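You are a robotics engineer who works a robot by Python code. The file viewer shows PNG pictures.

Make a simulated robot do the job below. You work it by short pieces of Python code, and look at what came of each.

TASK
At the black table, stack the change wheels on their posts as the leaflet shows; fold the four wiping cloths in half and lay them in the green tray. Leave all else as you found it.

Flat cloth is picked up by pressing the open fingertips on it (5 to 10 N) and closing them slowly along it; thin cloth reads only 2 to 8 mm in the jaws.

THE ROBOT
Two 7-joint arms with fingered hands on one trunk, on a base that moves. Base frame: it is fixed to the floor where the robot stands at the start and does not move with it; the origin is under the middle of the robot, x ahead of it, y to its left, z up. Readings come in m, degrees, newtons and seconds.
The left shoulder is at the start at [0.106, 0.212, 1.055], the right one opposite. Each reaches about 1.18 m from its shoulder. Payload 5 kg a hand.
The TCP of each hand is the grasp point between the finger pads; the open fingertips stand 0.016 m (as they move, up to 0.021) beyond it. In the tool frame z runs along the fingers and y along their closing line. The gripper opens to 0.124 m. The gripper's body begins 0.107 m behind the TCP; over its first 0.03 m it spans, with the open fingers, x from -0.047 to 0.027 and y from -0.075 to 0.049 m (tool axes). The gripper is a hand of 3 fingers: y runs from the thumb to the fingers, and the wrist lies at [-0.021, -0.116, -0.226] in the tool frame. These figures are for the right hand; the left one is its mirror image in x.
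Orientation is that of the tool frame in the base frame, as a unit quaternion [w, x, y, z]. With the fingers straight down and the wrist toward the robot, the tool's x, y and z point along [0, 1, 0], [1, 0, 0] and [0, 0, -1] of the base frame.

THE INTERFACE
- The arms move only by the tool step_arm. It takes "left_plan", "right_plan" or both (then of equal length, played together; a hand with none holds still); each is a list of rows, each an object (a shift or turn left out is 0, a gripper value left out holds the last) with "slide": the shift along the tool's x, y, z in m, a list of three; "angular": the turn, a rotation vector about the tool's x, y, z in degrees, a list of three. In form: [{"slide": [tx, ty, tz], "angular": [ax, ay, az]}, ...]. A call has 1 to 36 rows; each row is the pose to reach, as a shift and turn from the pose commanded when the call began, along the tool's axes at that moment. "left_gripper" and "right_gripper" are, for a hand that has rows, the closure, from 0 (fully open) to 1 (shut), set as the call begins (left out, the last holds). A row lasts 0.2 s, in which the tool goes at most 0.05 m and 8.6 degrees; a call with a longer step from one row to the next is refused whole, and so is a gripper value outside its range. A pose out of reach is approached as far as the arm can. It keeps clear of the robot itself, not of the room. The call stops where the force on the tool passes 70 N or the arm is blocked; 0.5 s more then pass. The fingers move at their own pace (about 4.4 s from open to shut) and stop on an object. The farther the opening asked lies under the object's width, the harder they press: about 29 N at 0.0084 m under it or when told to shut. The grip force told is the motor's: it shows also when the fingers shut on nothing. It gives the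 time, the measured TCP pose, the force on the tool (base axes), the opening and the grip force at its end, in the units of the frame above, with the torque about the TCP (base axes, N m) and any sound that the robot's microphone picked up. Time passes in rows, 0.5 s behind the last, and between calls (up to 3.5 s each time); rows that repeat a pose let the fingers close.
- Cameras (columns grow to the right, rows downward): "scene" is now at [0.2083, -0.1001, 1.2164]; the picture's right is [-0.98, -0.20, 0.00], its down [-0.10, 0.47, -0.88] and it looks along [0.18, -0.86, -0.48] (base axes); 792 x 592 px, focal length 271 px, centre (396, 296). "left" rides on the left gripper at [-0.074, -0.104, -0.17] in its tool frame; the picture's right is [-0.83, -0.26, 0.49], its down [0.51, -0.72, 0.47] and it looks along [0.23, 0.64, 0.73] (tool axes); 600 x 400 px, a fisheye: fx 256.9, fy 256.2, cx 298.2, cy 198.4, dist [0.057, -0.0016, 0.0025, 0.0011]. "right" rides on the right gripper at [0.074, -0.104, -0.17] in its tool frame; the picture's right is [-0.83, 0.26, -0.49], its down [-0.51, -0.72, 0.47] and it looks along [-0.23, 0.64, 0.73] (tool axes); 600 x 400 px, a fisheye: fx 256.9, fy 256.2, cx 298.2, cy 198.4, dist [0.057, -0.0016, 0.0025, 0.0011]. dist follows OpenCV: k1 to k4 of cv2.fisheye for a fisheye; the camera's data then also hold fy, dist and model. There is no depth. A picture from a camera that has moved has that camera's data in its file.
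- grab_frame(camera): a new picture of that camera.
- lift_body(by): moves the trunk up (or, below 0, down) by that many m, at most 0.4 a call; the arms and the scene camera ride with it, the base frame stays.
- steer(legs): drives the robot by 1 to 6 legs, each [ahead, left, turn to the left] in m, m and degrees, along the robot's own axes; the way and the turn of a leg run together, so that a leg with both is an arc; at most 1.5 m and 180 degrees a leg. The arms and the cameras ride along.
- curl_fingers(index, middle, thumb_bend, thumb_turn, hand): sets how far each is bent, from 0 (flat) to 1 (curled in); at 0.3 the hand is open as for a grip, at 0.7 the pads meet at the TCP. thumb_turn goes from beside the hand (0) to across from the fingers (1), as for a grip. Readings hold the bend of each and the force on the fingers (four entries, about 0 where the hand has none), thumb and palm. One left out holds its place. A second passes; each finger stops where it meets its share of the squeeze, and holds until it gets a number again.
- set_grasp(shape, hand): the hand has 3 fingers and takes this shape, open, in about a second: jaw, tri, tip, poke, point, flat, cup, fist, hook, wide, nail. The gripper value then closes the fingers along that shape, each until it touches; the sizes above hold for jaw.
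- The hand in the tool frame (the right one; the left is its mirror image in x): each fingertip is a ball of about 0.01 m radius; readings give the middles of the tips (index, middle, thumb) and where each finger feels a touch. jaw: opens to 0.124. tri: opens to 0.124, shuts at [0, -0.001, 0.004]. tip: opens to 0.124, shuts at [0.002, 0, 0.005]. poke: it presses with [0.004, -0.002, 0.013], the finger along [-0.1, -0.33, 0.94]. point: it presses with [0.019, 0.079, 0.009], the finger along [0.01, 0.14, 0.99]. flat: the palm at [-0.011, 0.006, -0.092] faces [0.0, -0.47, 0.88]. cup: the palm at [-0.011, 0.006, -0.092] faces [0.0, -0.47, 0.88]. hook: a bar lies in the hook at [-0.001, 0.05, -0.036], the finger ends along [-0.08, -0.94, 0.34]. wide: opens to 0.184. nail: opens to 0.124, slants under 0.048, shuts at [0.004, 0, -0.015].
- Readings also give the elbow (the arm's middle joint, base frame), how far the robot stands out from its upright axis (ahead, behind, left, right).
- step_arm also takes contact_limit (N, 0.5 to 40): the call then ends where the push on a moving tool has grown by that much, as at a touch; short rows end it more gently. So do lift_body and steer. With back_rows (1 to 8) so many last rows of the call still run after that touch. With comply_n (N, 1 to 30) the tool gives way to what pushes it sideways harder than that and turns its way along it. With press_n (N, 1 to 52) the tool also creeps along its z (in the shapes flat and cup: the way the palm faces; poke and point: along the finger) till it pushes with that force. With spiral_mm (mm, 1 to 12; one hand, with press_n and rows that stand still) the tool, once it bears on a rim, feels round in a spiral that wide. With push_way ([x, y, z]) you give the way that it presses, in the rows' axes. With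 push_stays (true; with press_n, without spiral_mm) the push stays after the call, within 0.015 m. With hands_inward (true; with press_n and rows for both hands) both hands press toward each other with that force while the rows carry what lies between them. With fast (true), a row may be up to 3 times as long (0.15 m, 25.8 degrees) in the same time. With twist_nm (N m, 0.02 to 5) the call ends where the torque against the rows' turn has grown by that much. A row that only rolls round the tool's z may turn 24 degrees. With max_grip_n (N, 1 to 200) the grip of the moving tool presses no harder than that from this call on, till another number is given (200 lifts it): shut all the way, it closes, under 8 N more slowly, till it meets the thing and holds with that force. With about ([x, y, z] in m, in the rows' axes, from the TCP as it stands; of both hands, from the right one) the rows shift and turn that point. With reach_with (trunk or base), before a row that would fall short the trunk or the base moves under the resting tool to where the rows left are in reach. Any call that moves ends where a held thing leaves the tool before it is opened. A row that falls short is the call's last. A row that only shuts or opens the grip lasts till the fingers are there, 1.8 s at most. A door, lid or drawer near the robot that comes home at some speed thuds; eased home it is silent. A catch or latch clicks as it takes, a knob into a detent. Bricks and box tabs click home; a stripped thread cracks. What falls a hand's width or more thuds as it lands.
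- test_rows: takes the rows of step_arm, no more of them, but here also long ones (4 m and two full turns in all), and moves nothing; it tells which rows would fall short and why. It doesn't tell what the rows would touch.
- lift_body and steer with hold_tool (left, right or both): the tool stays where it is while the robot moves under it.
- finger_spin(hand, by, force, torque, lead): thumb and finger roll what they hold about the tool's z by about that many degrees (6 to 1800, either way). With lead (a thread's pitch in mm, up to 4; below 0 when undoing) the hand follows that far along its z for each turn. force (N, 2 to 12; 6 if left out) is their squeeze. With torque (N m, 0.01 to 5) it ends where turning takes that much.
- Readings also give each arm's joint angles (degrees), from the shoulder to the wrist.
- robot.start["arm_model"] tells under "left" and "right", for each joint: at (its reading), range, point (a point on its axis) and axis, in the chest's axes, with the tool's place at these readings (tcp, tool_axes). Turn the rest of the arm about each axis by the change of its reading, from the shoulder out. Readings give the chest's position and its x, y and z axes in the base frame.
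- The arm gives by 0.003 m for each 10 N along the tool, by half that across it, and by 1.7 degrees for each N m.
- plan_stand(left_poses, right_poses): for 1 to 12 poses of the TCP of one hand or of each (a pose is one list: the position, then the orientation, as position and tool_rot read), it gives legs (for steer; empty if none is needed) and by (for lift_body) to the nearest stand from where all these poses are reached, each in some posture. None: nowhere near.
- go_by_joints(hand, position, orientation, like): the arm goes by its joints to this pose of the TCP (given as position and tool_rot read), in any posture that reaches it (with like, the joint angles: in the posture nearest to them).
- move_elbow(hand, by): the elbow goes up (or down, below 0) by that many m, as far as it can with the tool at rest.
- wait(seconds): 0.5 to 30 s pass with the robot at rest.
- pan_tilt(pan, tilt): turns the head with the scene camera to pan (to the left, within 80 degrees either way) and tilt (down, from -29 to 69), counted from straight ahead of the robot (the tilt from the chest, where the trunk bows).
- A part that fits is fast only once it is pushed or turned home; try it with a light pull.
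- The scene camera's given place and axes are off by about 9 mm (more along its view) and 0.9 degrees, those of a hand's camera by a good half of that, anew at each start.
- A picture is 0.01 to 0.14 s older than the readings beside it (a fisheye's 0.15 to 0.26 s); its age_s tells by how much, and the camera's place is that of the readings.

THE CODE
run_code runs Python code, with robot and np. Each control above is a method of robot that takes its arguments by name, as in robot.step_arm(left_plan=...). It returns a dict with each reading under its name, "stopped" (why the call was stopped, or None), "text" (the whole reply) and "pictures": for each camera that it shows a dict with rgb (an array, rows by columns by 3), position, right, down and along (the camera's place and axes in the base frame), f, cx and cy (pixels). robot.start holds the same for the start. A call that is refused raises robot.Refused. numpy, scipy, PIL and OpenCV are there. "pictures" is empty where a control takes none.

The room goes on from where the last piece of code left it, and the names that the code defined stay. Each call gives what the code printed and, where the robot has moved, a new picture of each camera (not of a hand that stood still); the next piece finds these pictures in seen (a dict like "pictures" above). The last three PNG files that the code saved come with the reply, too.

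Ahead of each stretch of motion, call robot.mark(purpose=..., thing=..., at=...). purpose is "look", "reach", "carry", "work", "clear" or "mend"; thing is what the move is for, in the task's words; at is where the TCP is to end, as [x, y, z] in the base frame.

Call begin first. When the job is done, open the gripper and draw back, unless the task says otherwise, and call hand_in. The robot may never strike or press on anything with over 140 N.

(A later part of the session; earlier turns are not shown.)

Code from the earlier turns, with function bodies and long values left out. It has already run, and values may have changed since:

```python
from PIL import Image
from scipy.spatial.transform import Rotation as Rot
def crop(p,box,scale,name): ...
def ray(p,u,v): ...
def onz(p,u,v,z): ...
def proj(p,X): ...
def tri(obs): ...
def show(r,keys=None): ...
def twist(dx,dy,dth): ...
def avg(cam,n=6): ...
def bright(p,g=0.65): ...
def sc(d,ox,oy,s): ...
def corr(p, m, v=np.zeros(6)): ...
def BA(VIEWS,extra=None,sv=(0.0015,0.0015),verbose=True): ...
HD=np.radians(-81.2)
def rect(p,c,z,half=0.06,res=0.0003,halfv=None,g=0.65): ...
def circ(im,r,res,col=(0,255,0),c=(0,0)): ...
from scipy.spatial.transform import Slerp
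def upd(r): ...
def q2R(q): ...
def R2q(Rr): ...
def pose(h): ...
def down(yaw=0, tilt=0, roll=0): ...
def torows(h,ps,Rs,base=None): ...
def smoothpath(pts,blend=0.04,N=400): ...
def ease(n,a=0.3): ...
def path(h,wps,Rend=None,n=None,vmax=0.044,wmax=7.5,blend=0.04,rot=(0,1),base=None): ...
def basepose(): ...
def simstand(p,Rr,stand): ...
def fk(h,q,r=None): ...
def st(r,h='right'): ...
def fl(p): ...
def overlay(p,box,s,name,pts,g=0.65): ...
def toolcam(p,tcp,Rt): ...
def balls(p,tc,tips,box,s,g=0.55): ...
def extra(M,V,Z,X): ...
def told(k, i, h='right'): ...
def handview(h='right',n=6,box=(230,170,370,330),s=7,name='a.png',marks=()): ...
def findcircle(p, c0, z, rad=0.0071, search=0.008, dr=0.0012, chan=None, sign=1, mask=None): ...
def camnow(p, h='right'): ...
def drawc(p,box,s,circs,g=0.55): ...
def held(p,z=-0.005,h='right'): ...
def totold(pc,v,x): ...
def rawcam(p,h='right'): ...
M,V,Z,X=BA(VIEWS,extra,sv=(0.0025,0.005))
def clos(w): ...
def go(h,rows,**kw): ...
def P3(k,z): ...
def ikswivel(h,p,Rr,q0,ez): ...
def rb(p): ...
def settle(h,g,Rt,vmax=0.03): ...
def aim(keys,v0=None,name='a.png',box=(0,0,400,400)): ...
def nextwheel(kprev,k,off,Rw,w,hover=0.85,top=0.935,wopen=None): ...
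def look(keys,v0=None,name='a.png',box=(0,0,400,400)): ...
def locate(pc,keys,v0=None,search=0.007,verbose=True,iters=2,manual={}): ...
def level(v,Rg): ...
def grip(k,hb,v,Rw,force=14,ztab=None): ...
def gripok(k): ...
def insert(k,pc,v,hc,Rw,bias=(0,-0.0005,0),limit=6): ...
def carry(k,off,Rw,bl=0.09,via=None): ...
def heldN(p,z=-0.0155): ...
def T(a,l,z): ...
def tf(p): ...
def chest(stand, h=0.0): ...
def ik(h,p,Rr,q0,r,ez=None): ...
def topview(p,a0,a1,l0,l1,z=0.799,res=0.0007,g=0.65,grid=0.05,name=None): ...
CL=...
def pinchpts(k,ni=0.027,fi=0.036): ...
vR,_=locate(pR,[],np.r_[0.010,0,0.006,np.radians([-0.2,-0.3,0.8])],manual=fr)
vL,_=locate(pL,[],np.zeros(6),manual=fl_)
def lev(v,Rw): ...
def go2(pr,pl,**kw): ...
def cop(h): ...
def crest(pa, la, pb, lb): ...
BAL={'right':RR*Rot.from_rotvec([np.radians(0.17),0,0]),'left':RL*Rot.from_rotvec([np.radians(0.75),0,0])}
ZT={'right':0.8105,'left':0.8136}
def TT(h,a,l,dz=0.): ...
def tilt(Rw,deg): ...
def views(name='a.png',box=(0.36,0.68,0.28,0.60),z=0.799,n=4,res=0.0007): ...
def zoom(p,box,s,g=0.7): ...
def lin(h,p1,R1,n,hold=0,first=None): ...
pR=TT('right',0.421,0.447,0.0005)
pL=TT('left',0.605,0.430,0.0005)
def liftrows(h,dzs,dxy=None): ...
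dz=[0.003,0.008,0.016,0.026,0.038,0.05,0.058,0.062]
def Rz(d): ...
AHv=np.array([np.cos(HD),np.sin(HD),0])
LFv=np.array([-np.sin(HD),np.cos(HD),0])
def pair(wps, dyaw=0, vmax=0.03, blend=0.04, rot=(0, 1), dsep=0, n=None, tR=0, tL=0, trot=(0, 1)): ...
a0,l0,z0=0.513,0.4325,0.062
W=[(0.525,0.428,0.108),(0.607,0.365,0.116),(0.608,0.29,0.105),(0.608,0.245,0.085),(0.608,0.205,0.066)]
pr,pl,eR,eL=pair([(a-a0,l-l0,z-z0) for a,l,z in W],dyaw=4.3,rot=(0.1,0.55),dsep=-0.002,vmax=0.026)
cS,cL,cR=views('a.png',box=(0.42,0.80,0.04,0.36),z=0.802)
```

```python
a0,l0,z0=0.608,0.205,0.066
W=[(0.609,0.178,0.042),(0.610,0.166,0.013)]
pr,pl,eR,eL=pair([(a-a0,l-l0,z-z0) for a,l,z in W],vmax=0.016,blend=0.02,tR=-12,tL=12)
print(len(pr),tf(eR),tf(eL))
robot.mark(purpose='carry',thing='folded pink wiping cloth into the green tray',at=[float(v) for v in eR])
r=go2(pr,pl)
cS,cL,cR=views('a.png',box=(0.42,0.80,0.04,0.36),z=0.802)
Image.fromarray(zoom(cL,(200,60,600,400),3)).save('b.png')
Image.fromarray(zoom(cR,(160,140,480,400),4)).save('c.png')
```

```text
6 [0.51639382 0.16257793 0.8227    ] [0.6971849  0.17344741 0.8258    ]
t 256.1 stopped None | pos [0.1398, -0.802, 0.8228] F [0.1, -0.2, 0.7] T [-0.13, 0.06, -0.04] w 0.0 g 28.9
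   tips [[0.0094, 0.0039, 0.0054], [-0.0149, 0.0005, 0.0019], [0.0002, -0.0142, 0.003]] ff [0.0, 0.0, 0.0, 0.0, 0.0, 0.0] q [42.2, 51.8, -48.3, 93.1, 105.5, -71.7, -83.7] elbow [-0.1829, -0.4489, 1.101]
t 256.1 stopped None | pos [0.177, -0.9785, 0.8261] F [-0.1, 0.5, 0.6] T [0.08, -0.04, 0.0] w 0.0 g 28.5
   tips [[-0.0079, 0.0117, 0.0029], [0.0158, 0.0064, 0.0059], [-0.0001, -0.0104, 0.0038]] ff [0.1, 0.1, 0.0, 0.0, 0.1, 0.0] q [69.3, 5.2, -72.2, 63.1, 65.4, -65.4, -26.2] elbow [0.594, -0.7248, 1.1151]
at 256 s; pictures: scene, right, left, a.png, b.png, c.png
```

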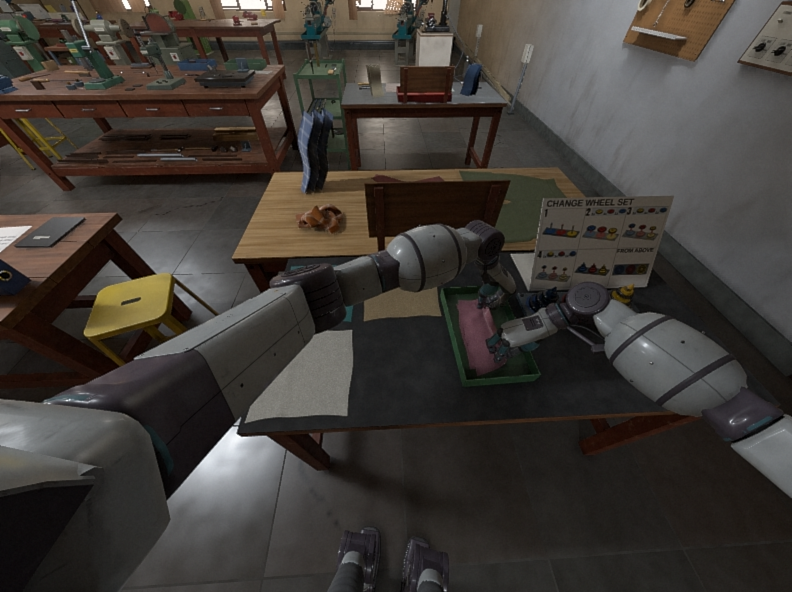

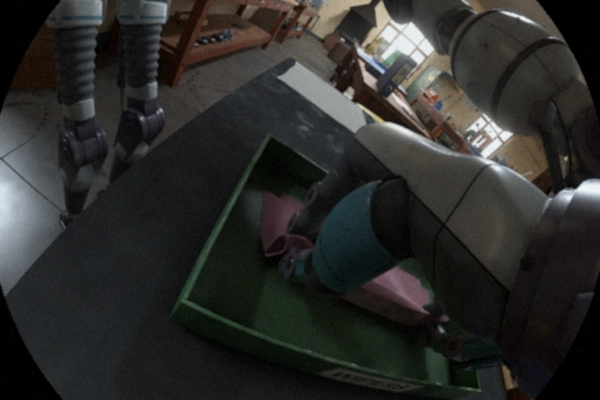

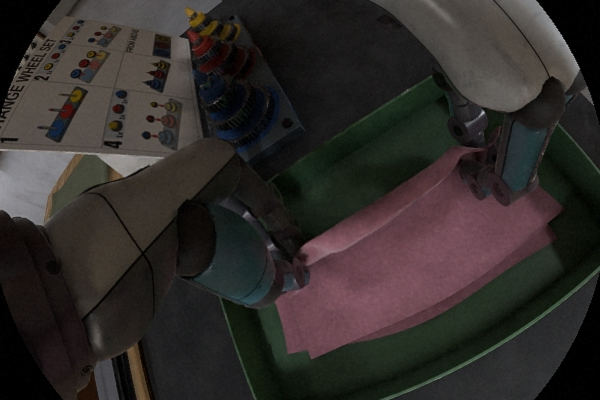

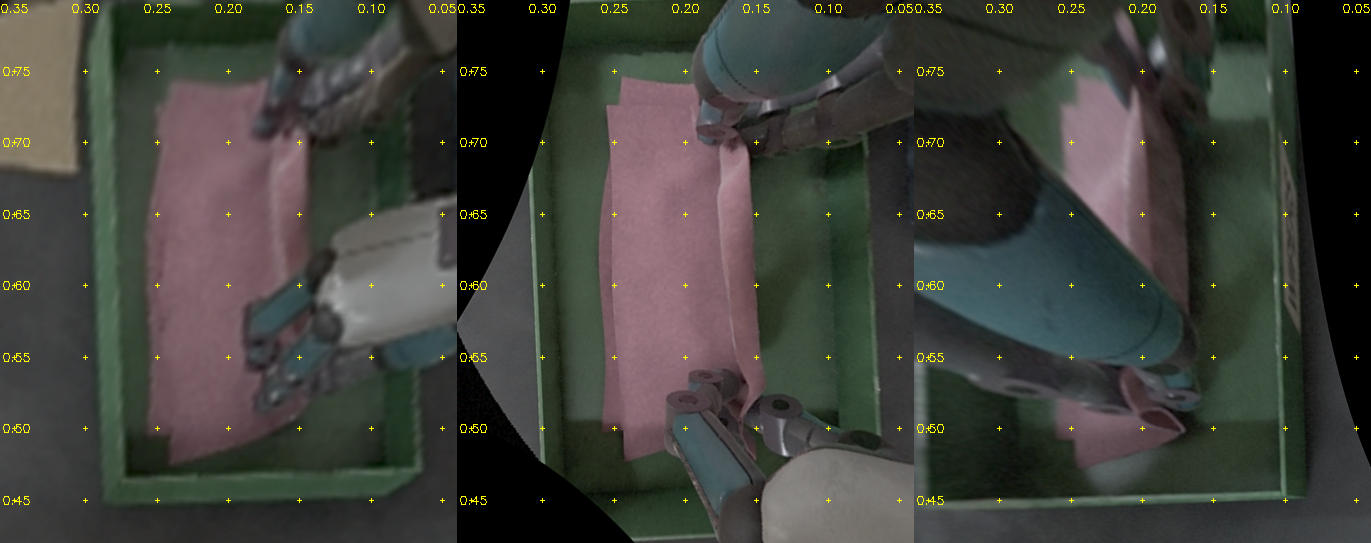

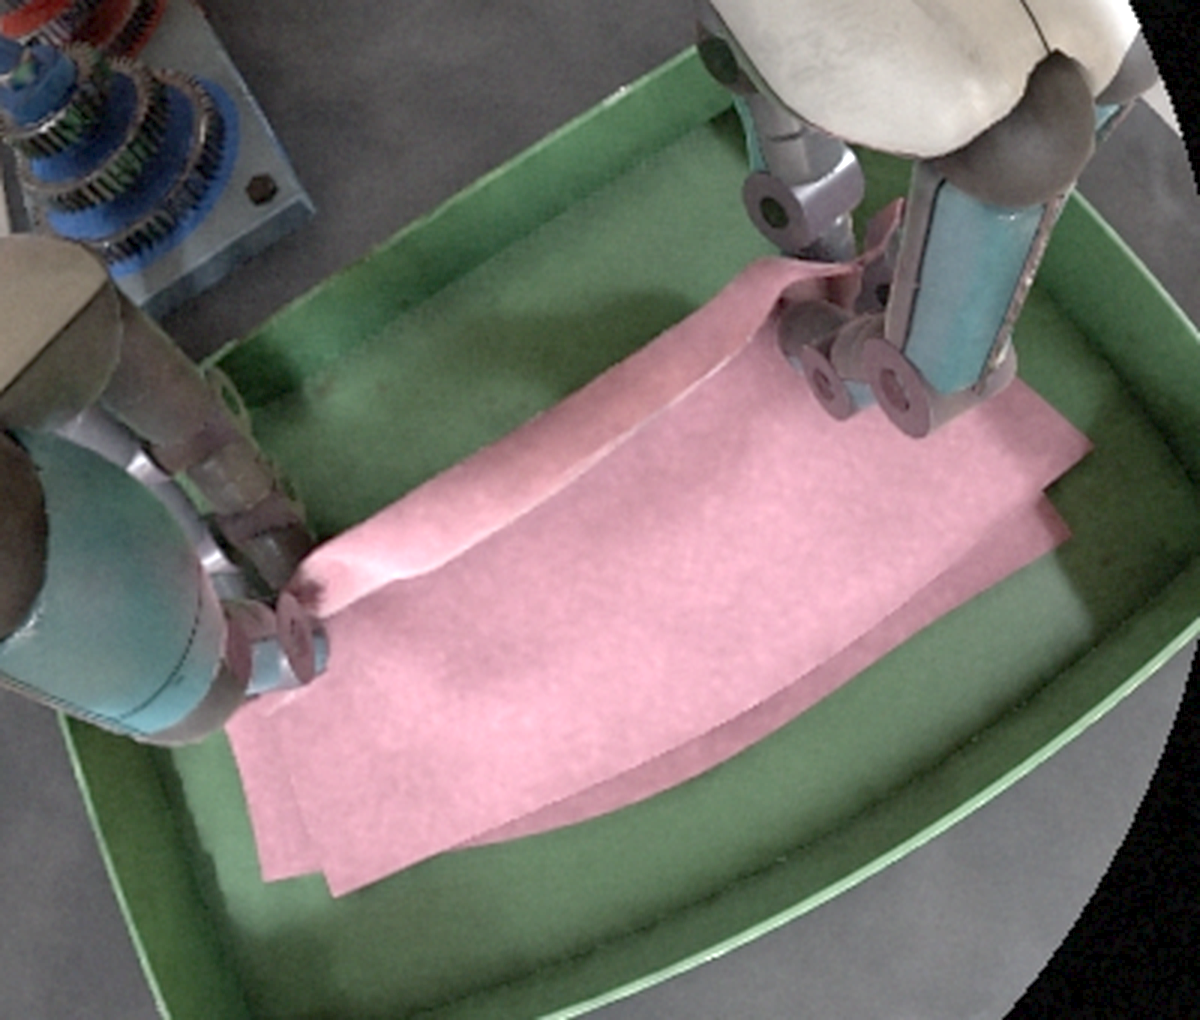

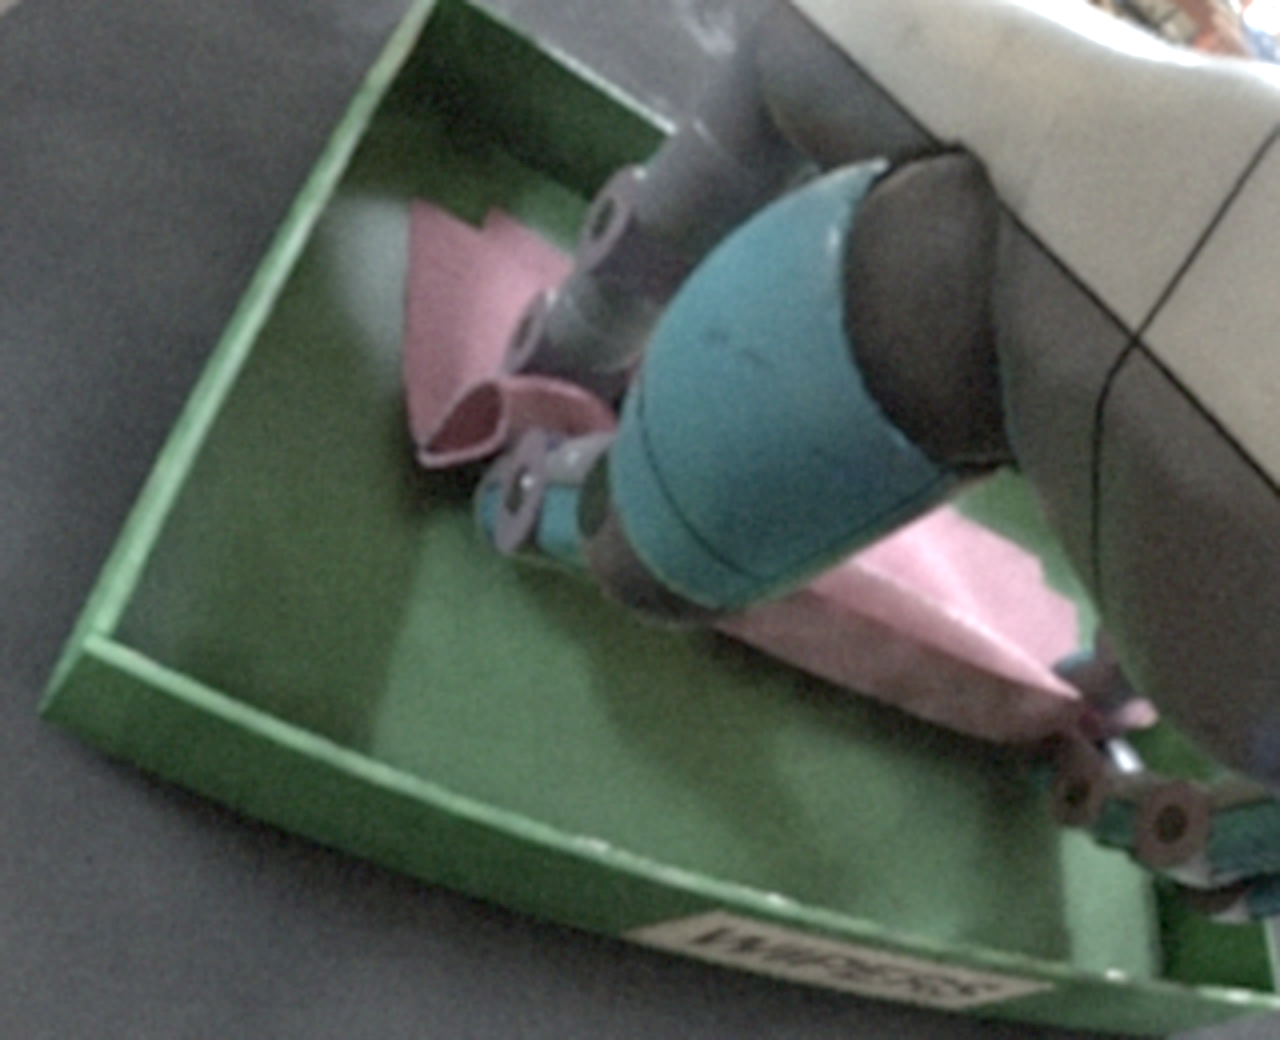

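```python
pr,pl,eR,eL=pair([(0,-0.003,0.006)],n=5,tR=12,tL=-12)
pr+=pr[-1:]*1; pl+=pl[-1:]*1
robot.mark(purpose='clear',thing='pink wiping cloth',at=[float(v) for v in eR])
r=go2(pr,pl,right_gripper=clos(0.032),left_gripper=clos(0.032))
cS,cL,cR=views('a.png',box=(0.42,0.80,0.04,0.36),z=0.802)
Image.fromarray(zoom(cL,(200,60,600,400),3)).save('b.png')
Image.fromarray(zoom(cR,(160,140,480,400),4)).save('c.png')
```

```text
t 257.7 stopped None | pos [0.1365, -0.8027, 0.8294] F [-0.5, 0.4, 0.3] T [-0.1, -0.03, -0.07] w 0.0319 g 0.0
   tips [[0.0092, 0.0261, 0.0047], [-0.0151, 0.025, 0.0047], [0.0001, -0.0263, 0.0037]] ff [0.0, 0.0, 0.1, 0.0, 0.0, 0.1] q [45.9, 52.5, -52.3, 98.8, 93.4, -72.1, -72.9] elbow [-0.1871, -0.4619, 1.1149]
t 257.7 stopped None | pos [0.1744, -0.9792, 0.8317] F [0.1, -0.4, 0.0] T [0.1, 0.0, -0.02] w 0.034 g 0.1
   tips [[-0.0088, 0.0259, 0.0054], [0.0149, 0.0263, 0.0049], [-0.0007, -0.0269, 0.0034]] ff [0.1, 0.1, 0.0, 0.0, 0.0, 0.0] q [65.5, 9.8, -68.5, 68.5, 69.1, -57.1, -30.4] elbow [0.6339, -0.71, 1.092]
at 258 s; pictures: scene, right, left, a.png, b.png, c.png
```

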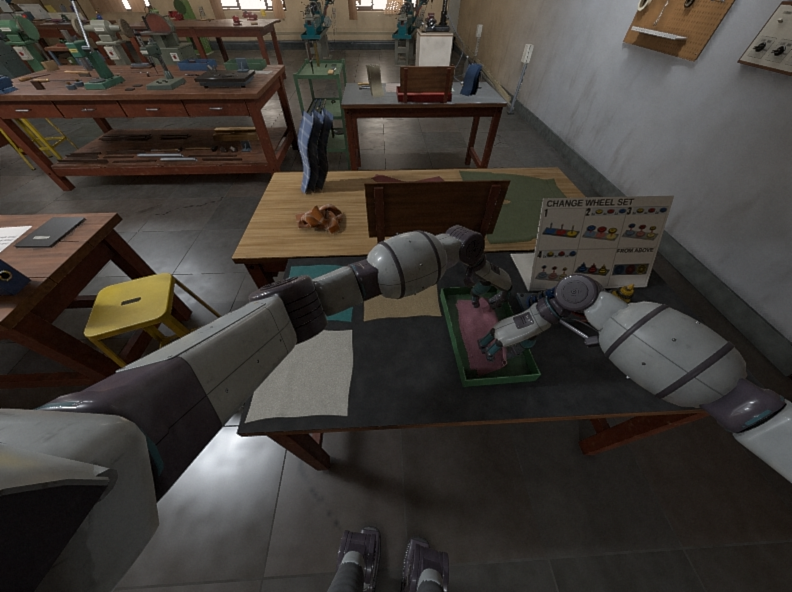

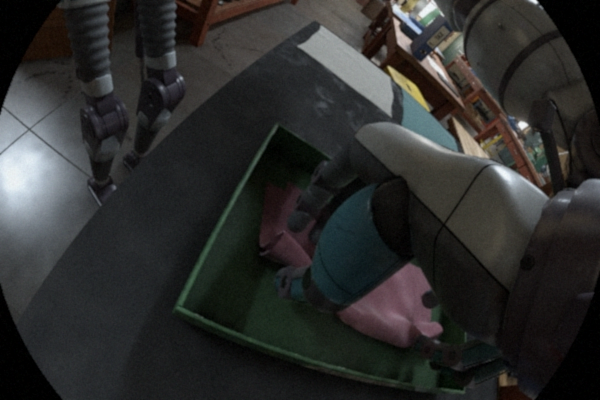

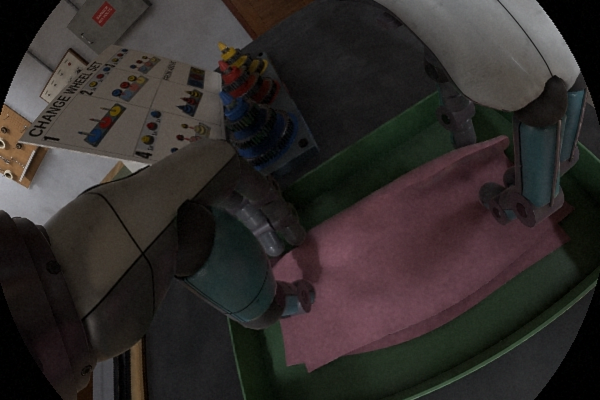

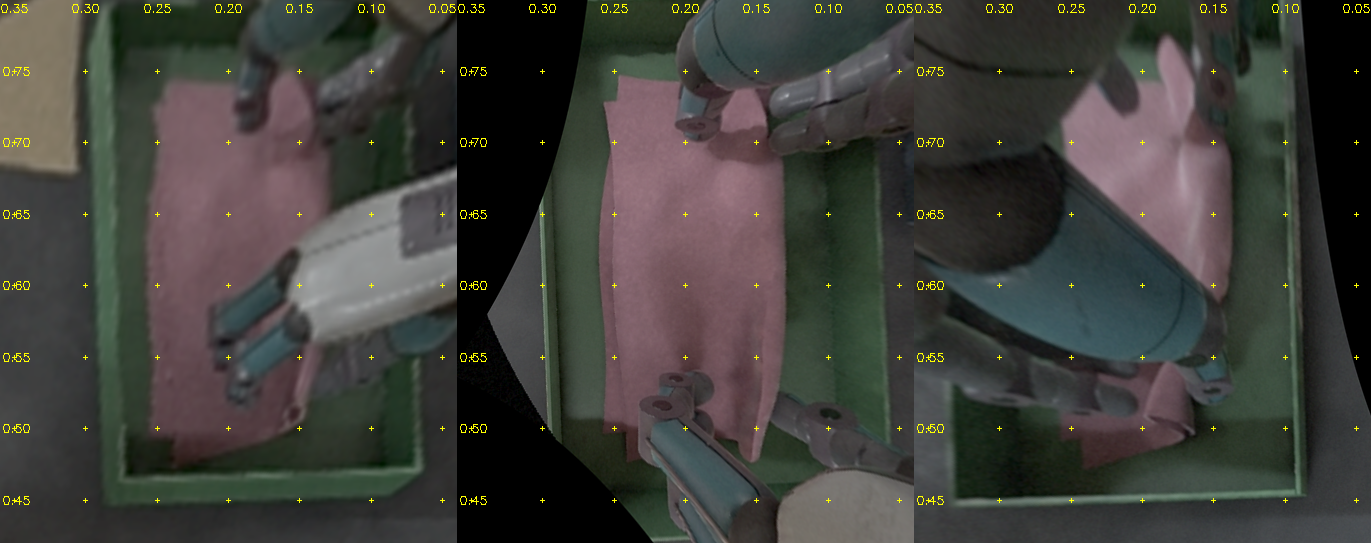

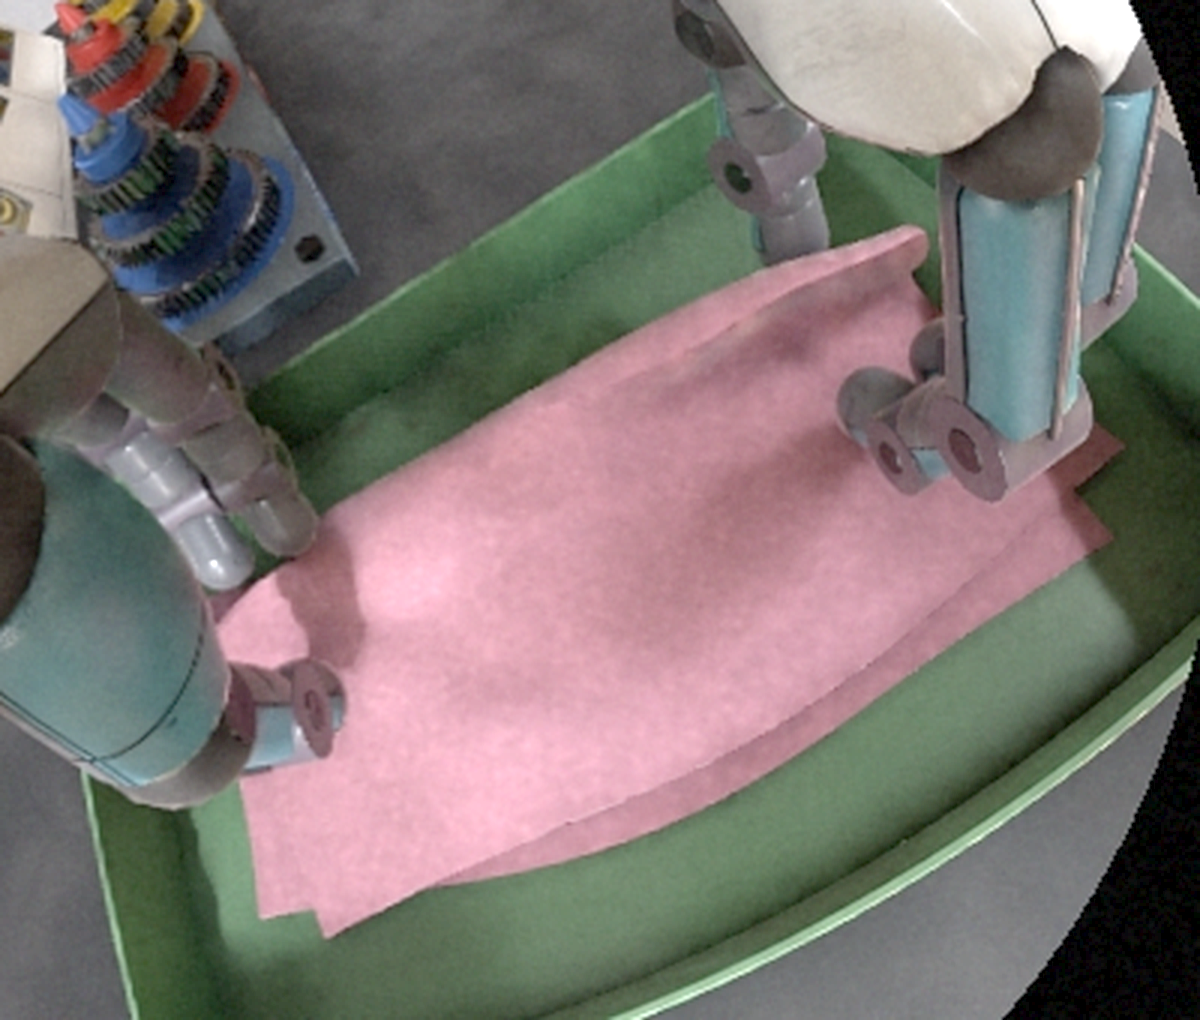

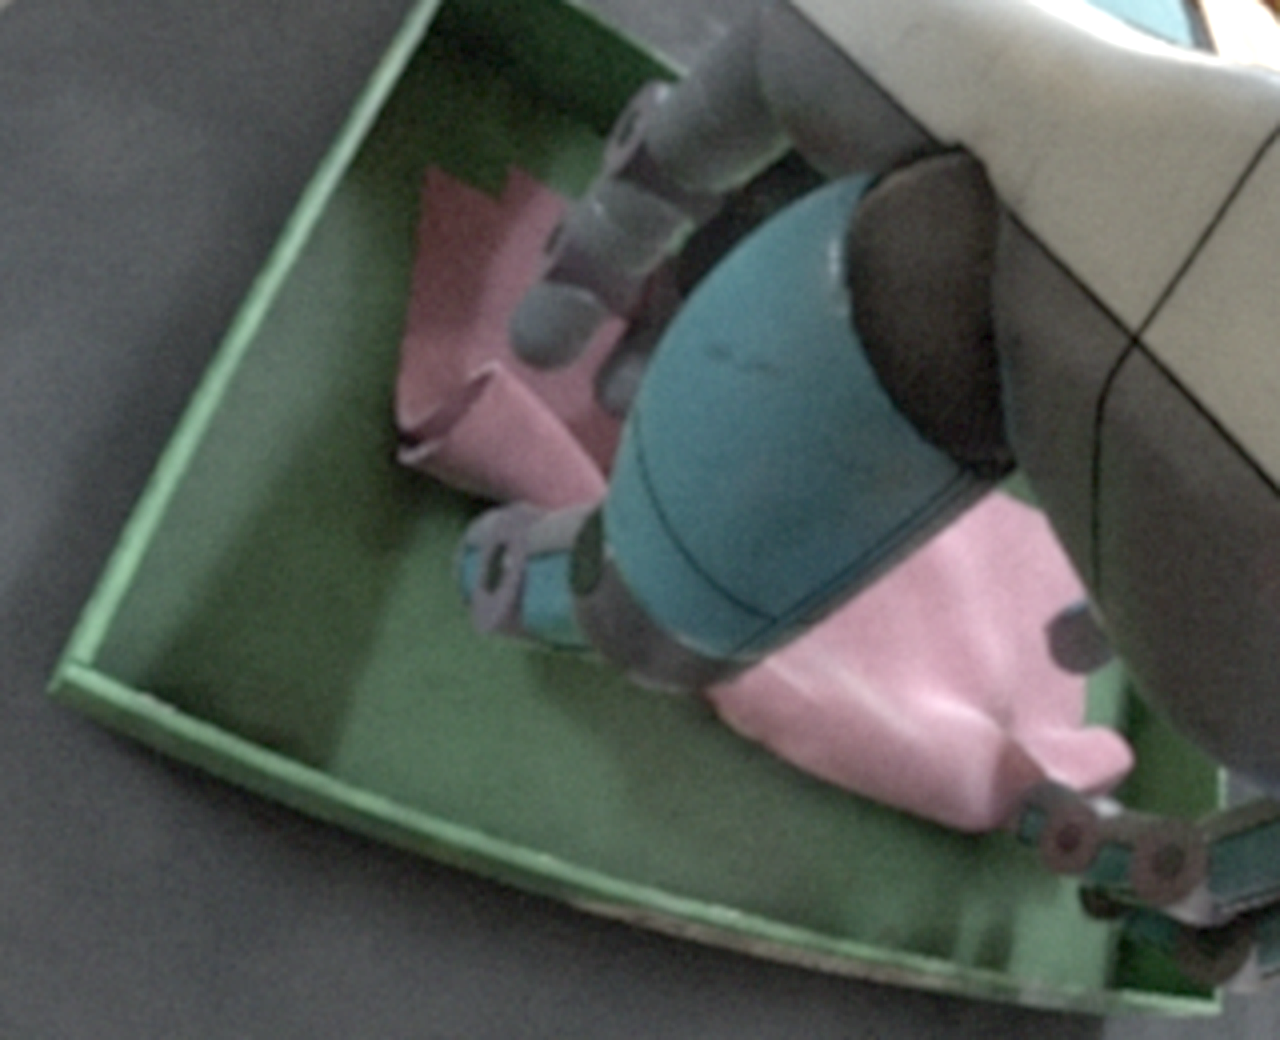

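```python
for k,pre in (('pink','p'),('tan','n'),('white','w'),('teal','t')):
    print(k,[tf(X[pre+str(i)]).round(4).tolist() for i in range(1,5)],CL[k])
print({k:tf(X[k]).round(3).tolist() for k in X})
```

```text
pink [[0.3942, 0.5674, 0.799], [0.3816, 0.3173, 0.7989], [0.6344, 0.3013, 0.799], [0.6477, 0.5522, 0.7991]] {'n': (0.394, 0.441), 'f': (0.648, 0.426)}
tan [[0.6745, 0.5563, 0.7992], [0.6819, 0.306, 0.799], [0.9359, 0.3118, 0.7989], [0.9281, 0.563, 0.7991]] {'n': (0.683, 0.43), 'f': (0.938, 0.435)}
white [[0.3855, 0.8396, 0.799], [0.3903, 0.5882, 0.7991], [0.644, 0.5908, 0.7989], [0.6421, 0.8441, 0.799]] {'n': (0.393, 0.714), 'f': (0.648, 0.716)}
teal [[0.6839, 0.846, 0.799], [0.6754, 0.5964, 0.7991], [0.927, 0.5861, 0.799], [0.9376, 0.8351, 0.799]] {'n': (0.685, 0.72), 'f': (0.938, 0.709)}
{'Bl': [0.498, -0.225, 0.82], 'Bm': [0.561, -0.012, 0.82], 'Bs': [0.735, 0.07, 0.82], 'Rl': [0.68, -0.421, 0.82], 'Rm': [0.433, -0.078, 0.821], 'Rs': [0.566, -0.374, 0.82], 'Yl': [0.444, -0.422, 0.821], 'Ym': [0.849, 0.186, 0.82], 'Ys': [0.413, 0.026, 0.821], 'cFL': [0.982, 0.854, 0.796], 'cFR': [0.991, -0.526, 0.796], 'cNL': [0.364, 0.851, 0.796], 'cNR': [0.362, -0.524, 0.796], 'dB': [0.696, -0.028, 0.814], 'dR': [0.696, -0.147, 0.814], 'dY': [0.696, -0.266, 0.814], 'lfBL': [0.775, -0.013, 0.801], 'lfBR': [0.773, -0.436, 0.801], 'lfTL': [0.922, -0.015, 1.064], 'lfTR': [0.924, -0.435, 1.063], 'n1': [0.674, 0.556, 0.799], 'n2': [0.682, 0.306, 0.799], 'n3': [0.936, 0.312, 0.799], 'n4': [0.928, 0.563, 0.799], 'p1': [0.394, 0.567, 0.799], 'p2': [0.382, 0.317, 0.799], 'p3': [0.634, 0.301, 0.799], 'p4': [0.648, 0.552, 0.799], 's1': [0.744, 0.027, 0.815], 's2': [0.651, 0.027, 0.815], 's3': [0.744, -0.321, 0.815], 's4': [0.651, -0.321, 0.815], 't1': [0.684, 0.846, 0.799], 't2': [0.675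, 0.596, 0.799], 't3': [0.927, 0.586, 0.799], 't4': [0.938, 0.835, 0.799], 'tB': [0.696, -0.028, 0.907], 'tR': [0.696, -0.147, 0.907], 'tY': [0.696, -0.266, 0.908], 'trFL': [0.767, 0.295, 0.836], 'trFR': [0.775, 0.099, 0.836], 'trNL': [0.451, 0.286, 0.836], 'trNR': [0.458, 0.088, 0.836], 'w1': [0.385, 0.84, 0.799], 'w2': [0.39, 0.588, 0.799], 'w3': [0.644, 0.591, 0.799], 'w4': [0.642, 0.844, 0.799]}
at 258 s; pictures: none, as the robot has not moved
```

```python
FL={'tan':((0.712,0.4320),(0.902,0.4368),1.5),'white':((0.421,0.7142),(0.612,0.7170),0.8),'teal':((0.713,0.7198),(0.902,0.7118),-2.3)}
def hoverrows(k,dz=0.035,up=0.075,vmax=0.042,n=None):
    (an,ln),(af,lf),ang=FL[k]; out={}
    tg={'right':TT('right',an,ln,dz),'left':TT('left',af,lf,dz)}
    def mk(h,n):
        p0=pose(h)[0]; e=tg[h]; zt=ZT[h]+up
        w1=p0.copy(); w1[2]=zt; w2=e+(p0-e)*0.25; w2[2]=zt
        return path(h,[w1,w2,e],Rz(ang+3.4)*BAL[h],n=n,vmax=vmax,blend=[0.025,0.05],rot=(0.15,0.9))
    n=n or max(len(mk(h,None)) for h in tg)
    return mk('right',n),mk('left',n),tg
pr,pl,tg=hoverrows('tan',vmax=0.038)
print(len(pr))
robot.mark(purpose='reach',thing='tan wiping cloth',at=[float(v) for v in tg['right']])
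r=go2(pr,pl,right_gripper=clos(0.09),left_gripper=clos(0.09))
cS,cL,cR=views('a.png',box=(0.64,0.99,0.26,0.62),z=0.799)
topview(cS,0.42,0.80,0.04,0.36,z=0.802,res=0.0005,name='b.png')
```

```text
13
t 261.6 stopped None | pos [0.4232, -0.9535, 0.8459] F [-0.4, 0.6, 0.3] T [-0.13, -0.01, -0.07] w 0.0912 g 0.1
   tips [[0.0094, 0.0539, 0.0045], [-0.0147, 0.0552, 0.0049], [-0.0002, -0.0555, 0.0041]] ff [0.0, 0.0, 0.0, 0.0, 0.1, 0.0] q [61.5, 18.7, -59.9, 74.9, 81.9, -73.8, -61.2] elbow [0.041, -0.647, 1.0769]
t 261.6 stopped None | pos [0.4708, -1.1351, 0.8455] F [0.1, 0.1, 0.2] T [0.03, -0.02, 0.01] w 0.0877 g 0.0
   tips [[-0.0091, 0.0545, 0.0047], [0.0159, 0.0545, 0.0052], [0.0005, -0.0549, 0.0025]] ff [0.0, 0.1, 0.0, 0.0, 0.0, 0.1] q [70.2, 20.5, -56.7, 46.0, 88.6, -66.8, -66.5] elbow [0.725, -0.7241, 1.1398]
at 262 s; pictures: scene, right, left, a.png, b.png
```

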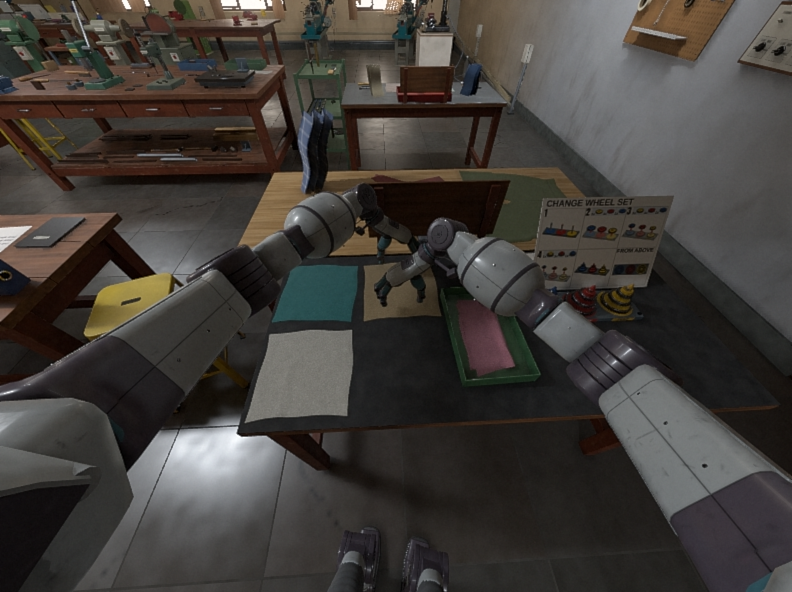

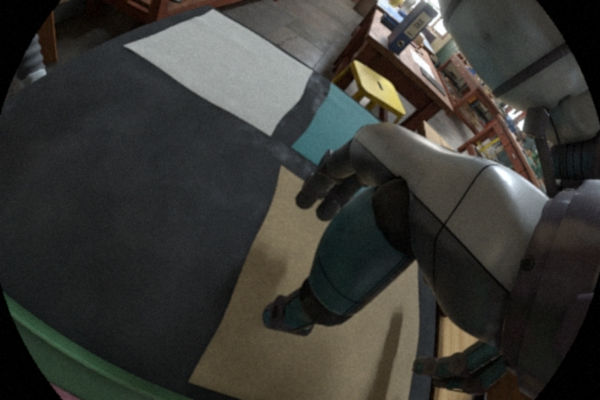

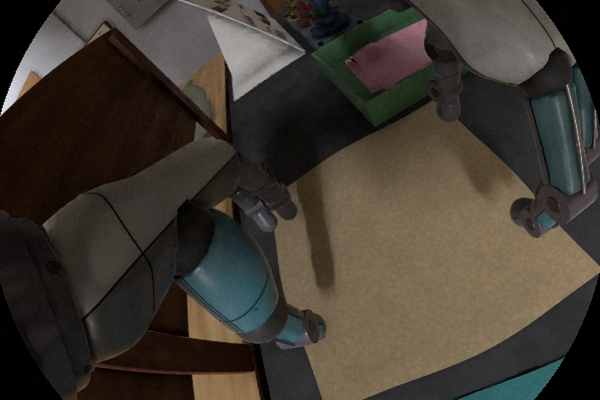

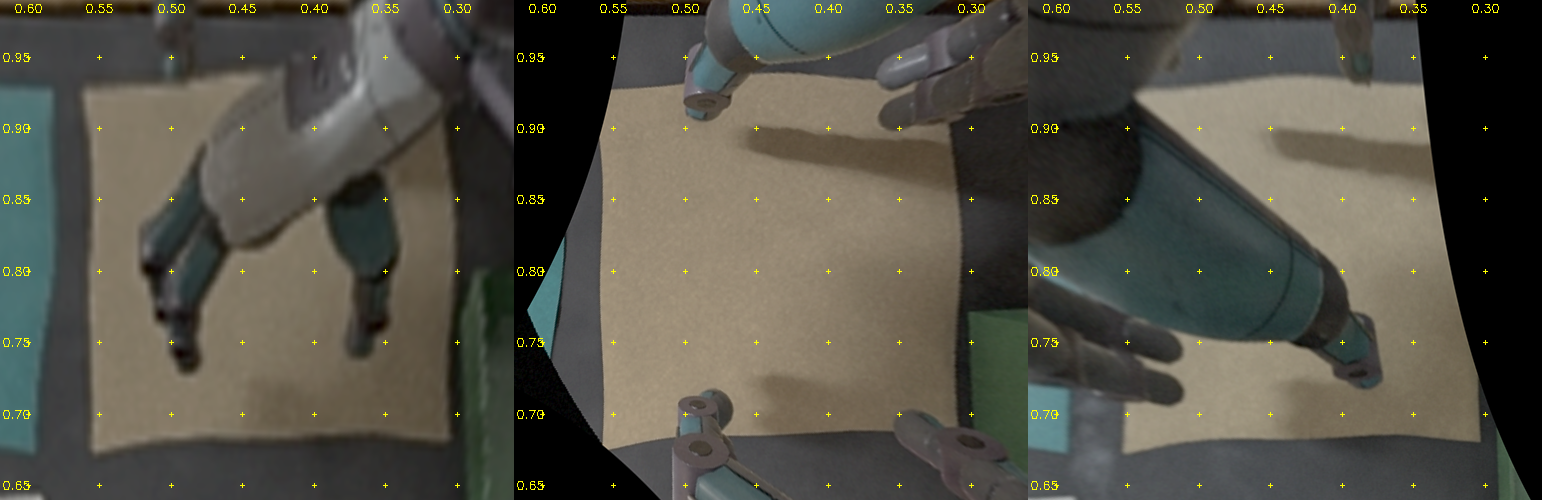

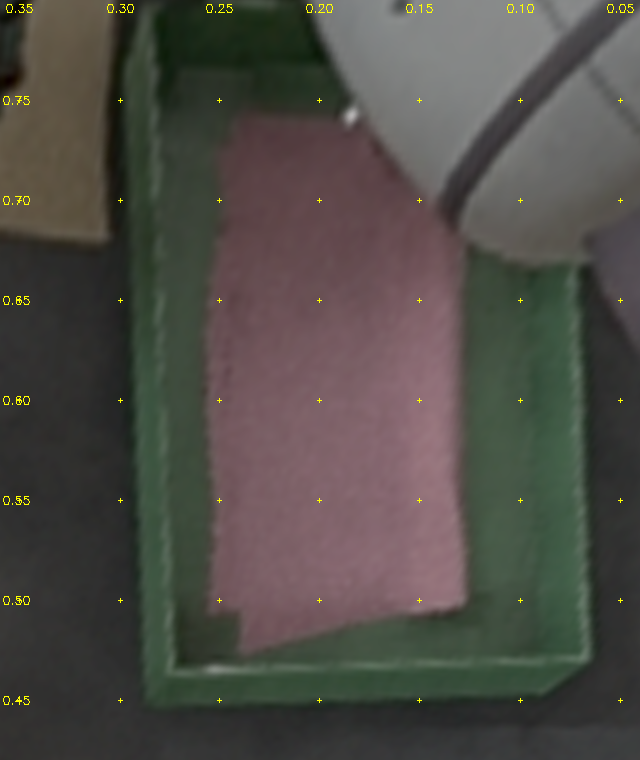

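```python
from scipy.ndimage import map_coordinates, gaussian_filter
NB={'1':('2','4'),'2':('1','3'),'3':('2','4'),'4':('1','3')}
def corner(q,k,sr=0.009,d0=0.004,d1=0.028):
    g=gaussian_filter(q['rgb'].astype(float).sum(2),0.5); c=X[k]; lines=[]; sc_=[]
    cen=np.mean([X[k[0]+str(i)] for i in range(1,5)],0)
    for it in range(2):
        lines=[]; sc_=[]
        for nb in NB[k[1]]:
            u=X[k[0]+nb]-X[k]; u/=np.linalg.norm(u); nrm=np.cross([0,0,1],u); nrm*=np.sign(nrm@(cen-X[k]))
            ds=np.linspace(d0+(0.006 if it==0 else 0),d1,12); os_=np.arange(-sr,sr,0.0002) if it==0 else np.arange(-0.004,0.004,0.0001); e=[]
            for d in ds:
                uv=proj(q,c+u*d+np.outer(os_,nrm))-0.5; pr_=map_coordinates(g,[uv[:,1],uv[:,0]],order=3,mode='nearest')
                gr=np.gradient(gaussian_filter(pr_,3)); e.append(os_[np.argmax(gr)])
            A=np.polyfit(ds,e,1); rs=np.array(e)-np.polyval(A,ds); sc_.append(rs.std())
            lines.append((c+nrm*A[1],u+nrm*A[0]))
        (p1,u1),(p2,u2)=lines; t=np.linalg.lstsq(np.stack([u1[:2],-u2[:2]],1),(p2-p1)[:2],rcond=None)[0]; c=p1+u1*t[0]
    return c,max(sc_)
def autoloc(h,v0,keys,n=8,manual={}):
    pc=camnow(avg(h,n),h); q=corr(pc,np.zeros(6),v0); man=dict(manual)
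    for k in keys:
        u=proj(q,X[k])[0]
        if not(4<u[0]<596 and 4<u[1]<396) or np.hypot(u[0]-298,u[1]-198)>305: continue
        c,s=corner(q,k); print(h,k,((tf(c)-tf(X[k]))[:2]*1000).round(1),'res',round(s*1000,2),u.round())
        if s<0.0005 and np.linalg.norm(c-X[k])<0.012: man[k]=tuple(proj(q,c)[0])
    v,f=locate(pc,[],v0,manual=man); return pc,v
pcR,v1=autoloc('right',vR,['n1','n2','n3','n4','w1','w2','w3','t2'])
pcL,v2=autoloc('left',vL,['n1','n2','n3','n4'])
Image.fromarray(zoom(pcL,(270,0,470,140),7)).save('a.png')
overlay(corr(pcL,np.zeros(6),v2),(150,0,600,400),3,'b.png',{k:X[k] for k in ['n1','n2','n3','n4','trFL','trFR','lfBL','s1','s2','t2','t3']})
overlay(corr(pcR,np.zeros(6),v1),(0,0,500,400),3,'c.png',{k:X[k] for k in ['n1','n2','n3','n4','w1','w2','w3','w4','t2','trFL','trNL']})
```

```text
right n1 [-1.8 -3.1] res 0.26 [283. 164.]
right n2 [-1.4 -2.7] res 0.05 [191. 379.]
right n4 [-4.4  7.7] res 1.8 [419. 252.]
right w1 [-3.1  2.5] res 0.45 [213.  10.]
right w2 [-1.7 -0.7] res 0.29 [124.  46.]
right w3 [-1.6 -3.5] res 0.08 [273. 136.]
right t2 [-2.5 -3.6] res 0.11 [293. 147.]
v [11.9  0.9  4.5] [-1.09 -0.43  0.89] {'n1': (1.0, [0.2, 0.1]), 'n2': (1.0, [-0.2, -0.3]), 'w1': (1.0, [-0.4, 0.3]), 'w2': (1.0, [-0.7, -0.1]), 'w3': (1.0, [0.3, -0.2]), 't2': (1.0, [0.8, 0.2])} missed {}
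left n2 [10.4  3.5] res 2.28 [437.  95.]
left n3 [-0.4 10.5] res 2.7 [265. 197.]
Traceback (most recent call last):
  File "code98", line 26, in autoloc
    v,f=locate(pc,[],v0,manual=man); return pc,v
        ~~~~~~^^^^^^^^^^^^^^^^^^^^^
  File "code44", line 18, in locate
    v=least_squares(res,v,loss='cauchy',f_scale=2,x_scale=0.001).x
      ~~~~~~~~~~~~~^^^^^^^^^^^^^^^^^^^^^^^^^^^^^^^^^^^^^^^^^^^^^
  File "code44", line 17, in res
    q=corr(pc,np.zeros(6),v); return np.r_[((proj(q,[X[k] for k in f])-np.array(list(f.values())))/0.4).ravel(),(v-vp)[:3]/0.003,(v-vp)[3:]/0.004]
                                             ~~~~^^^^^^^^^^^^^^^^^^^^^
  File "code2", line 26, in proj
    X=np.atleast_2d(np.array(X,float))-np.array(p['position'])
      ~~~~~~~~~~~~~~~~~~~~~~~~~~~~~~~~^~~~~~~~~~~~~~~~~~~~~~~~
ValueError: operands could not be broadcast together with shapes (1,0) (3,)
at 262 s; pictures: none, as the robot has not moved
```

```python
def edgeoff(q,g,c,nrm,sr=0.009,st_=0.0002):
    os_=np.arange(-sr,sr,st_); uv=proj(q,c+np.outer(os_,nrm))-0.5; H,W_=g.shape
    if uv.min()<2 or uv[:,0].max()>W_-3 or uv[:,1].max()>H-3: return None
    pr_=map_coordinates(g,[uv[:,1],uv[:,0]],order=3,mode='nearest'); gr=np.gradient(gaussian_filter(pr_,3)); i=np.argmax(gr)
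    if i<2 or i>len(gr)-3: return None
    return os_[i]
def iscloth(q,x,ref):
    u=np.round(proj(q,x)[0]-0.5).astype(int); H,W_=q['rgb'].shape[:2]
    if not(1<u[0]<W_-2 and 1<u[1]<H-2): return False
    c=q['rgb'][u[1]-1:u[1]+2,u[0]-1:u[0]+2].reshape(-1,3).mean(0); return np.linalg.norm(c/c.sum()-ref/ref.sum())<0.03 and 0.55<c.sum()/ref.sum()<1.7
def outline(q,pre,N=15):
    g=gaussian_filter(q['rgb'].astype(float).sum(2),0.5); C=[X[pre+str(i)] for i in range(1,5)]; cen=np.mean(C,0); out=[]
    pts=[cen+(c-cen)*f for c in C for f in (0.5,0.8,0.9)]
    uv=np.round(proj(q,pts)).astype(int); ref=np.median([q['rgb'][v,u] for u,v in uv],0).astype(float)
    for i in range(4):
        a,b=C[i],C[(i+1)%4]; u=(b-a)/np.linalg.norm(b-a); nrm=np.cross([0,0,1],u); nrm*=np.sign(nrm@(cen-a))
        for s in np.linspace(0.06,0.94,N):
            c=a+(b-a)*s; o=edgeoff(q,g,c,nrm,0.012)
            if o is not None and iscloth(q,c+nrm*(o+0.012),ref): out.append((c+nrm*o,nrm,i))
    return out
cS=corr(avg('scene',12),M['scene'])
# tie this scene view to the map by the cloth corners
man={}
for k in ['n1','n2','n4','w1','w2','w3','w4','t1','t2','t3','t4']:
    c,s=corner(cS,k,d0=0.008,d1=0.04); print(k,((tf(c)-tf(X[k]))[:2]*1000).round(1),round(s*1000,2),end=' | ')
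    if s<0.0007: man[k]=tuple(proj(cS,c)[0])
vS,_=locate(cS,[],None,manual=man); cS2=corr(cS,np.zeros(6),vS)
OL={p:outline(cS2,p) for p in 'nwt'}
for p in OL:
    for i in range(4): print(p,i,[tuple(tf(c)[:2].round(3).tolist()) for c,n_,j in OL[p] if j==i])
print(vR.round(4),vL.round(4),v1.round(4))
print(tf(pose('left')[0]),tf(tg['left']),tf(pose('right')[0]),tf(tg['right']))
```

```text
n1 [-0.4 -1.2] 0.54 | n2 [-0.2 -0.8] 0.34 | n4 [-1.5 -1.8] 0.36 | w1 [ 1.  -0.5] 0.36 | w2 [-0.8  1.8] 0.44 | w3 [ 0.1 -0.2] 0.37 | w4 [-2.9 -3. ] 0.55 | t1 [-0.2 -0. ] 0.51 | t2 [-0.8  0. ] 0.45 | t3 [ 0.3 -4.2] 0.35 | t4 [-5.7 -8.3] 2.57 | v [-1.7 -0.5  0.5] [ 0.   -0.07  0.17] {'n1': (1.0, [-0.1, 0.1]), 'n2': (1.0, [-0.0, 0.2]), 'n4': (1.0, [-0.1, -0.1]), 'w1': (1.0, [-0.2, 0.3]), 'w2': (1.0, [0.7, -0.3]), 'w3': (1.0, [0.1, 0.2]), 'w4': (1.0, [-0.4, -0.8]), 't1': (1.0, [0.4, -0.1]), 't2': (1.0, [0.3, -0.1]), 't3': (1.0, [-0.7, 0.2])} missed {}
n 0 [(0.685, 0.463), (0.685, 0.447)]
n 1 [(0.809, 0.302), (0.825, 0.303), (0.841, 0.304), (0.905, 0.311)]
n 2 [(0.94, 0.438), (0.939, 0.453), (0.935, 0.485), (0.931, 0.501)]
n 3 [(0.833, 0.556), (0.817, 0.556)]
w 0 [(0.388, 0.825), (0.39, 0.809), (0.392, 0.793), (0.393, 0.777), (0.395, 0.761), (0.394, 0.746), (0.393, 0.73), (0.393, 0.714), (0.394, 0.698), (0.394, 0.682), (0.395, 0.667), (0.394, 0.651), (0.394, 0.635), (0.392, 0.619), (0.39, 0.603)]
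w 1 [(0.405, 0.59), (0.421, 0.589), (0.437, 0.59), (0.453, 0.589), (0.469, 0.587), (0.485, 0.585), (0.501, 0.584), (0.517, 0.584), (0.533, 0.582), (0.549, 0.583), (0.565, 0.584), (0.581, 0.587), (0.597, 0.589), (0.613, 0.589), (0.629, 0.59)]
w 2 [(0.644, 0.606), (0.642, 0.622), (0.642, 0.638), (0.643, 0.654), (0.646, 0.67), (0.647, 0.686), (0.649, 0.702), (0.649, 0.718), (0.649, 0.733), (0.647, 0.749), (0.644, 0.765), (0.642, 0.781), (0.642, 0.797), (0.64, 0.813), (0.64, 0.829)]
w 3 [(0.627, 0.841), (0.611, 0.839), (0.595, 0.837), (0.578, 0.837), (0.562, 0.836), (0.546, 0.837), (0.53, 0.839), (0.514, 0.84), (0.498, 0.839), (0.482, 0.839), (0.465, 0.839), (0.449, 0.838), (0.433, 0.838), (0.417, 0.838), (0.401, 0.839)]
t 0 [(0.684, 0.831), (0.687, 0.815), (0.69, 0.799), (0.689, 0.784), (0.688, 0.768), (0.688, 0.752), (0.687, 0.737), (0.686, 0.721), (0.685, 0.705), (0.684, 0.69), (0.684, 0.674), (0.683, 0.658), (0.682, 0.643), (0.678, 0.627), (0.677, 0.611)]
t 1 [(0.691, 0.597), (0.706, 0.595), (0.722, 0.595), (0.738, 0.593), (0.754, 0.591), (0.769, 0.588), (0.785, 0.585), (0.801, 0.583), (0.817, 0.583), (0.833, 0.584), (0.848, 0.583), (0.864, 0.585), (0.88, 0.586), (0.896, 0.586), (0.912, 0.584)]
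t 2 [(0.929, 0.601), (0.929, 0.617), (0.93, 0.632), (0.931, 0.648), (0.935, 0.663), (0.938, 0.679), (0.939, 0.695), (0.94, 0.71), (0.94, 0.726), (0.941, 0.742), (0.937, 0.757), (0.937, 0.773), (0.938, 0.789), (0.938, 0.804), (0.929, 0.821)]
t 3 [(0.922, 0.827), (0.906, 0.834), (0.89, 0.834), (0.874, 0.834), (0.858, 0.835), (0.842, 0.835), (0.827, 0.838), (0.811, 0.839), (0.795, 0.842), (0.779, 0.842), (0.763, 0.842), (0.747, 0.842), (0.731, 0.844), (0.715, 0.844), (0.699, 0.846)]
[ 0.0092  0.0009  0.004  -0.014  -0.0074  0.015 ] [-0.0015 -0.0018 -0.0002 -0.0047  0.0014  0.0115] [ 0.0119  0.0009  0.0045 -0.0191 -0.0076  0.0155]
[0.89646338 0.43932537 0.8455    ] [0.89792628 0.4383616  0.8486    ] [0.70971898 0.42006793 0.8459    ] [0.70898712 0.42023861 0.8455    ]
at 262 s; pictures: none, as the robot has not moved
```

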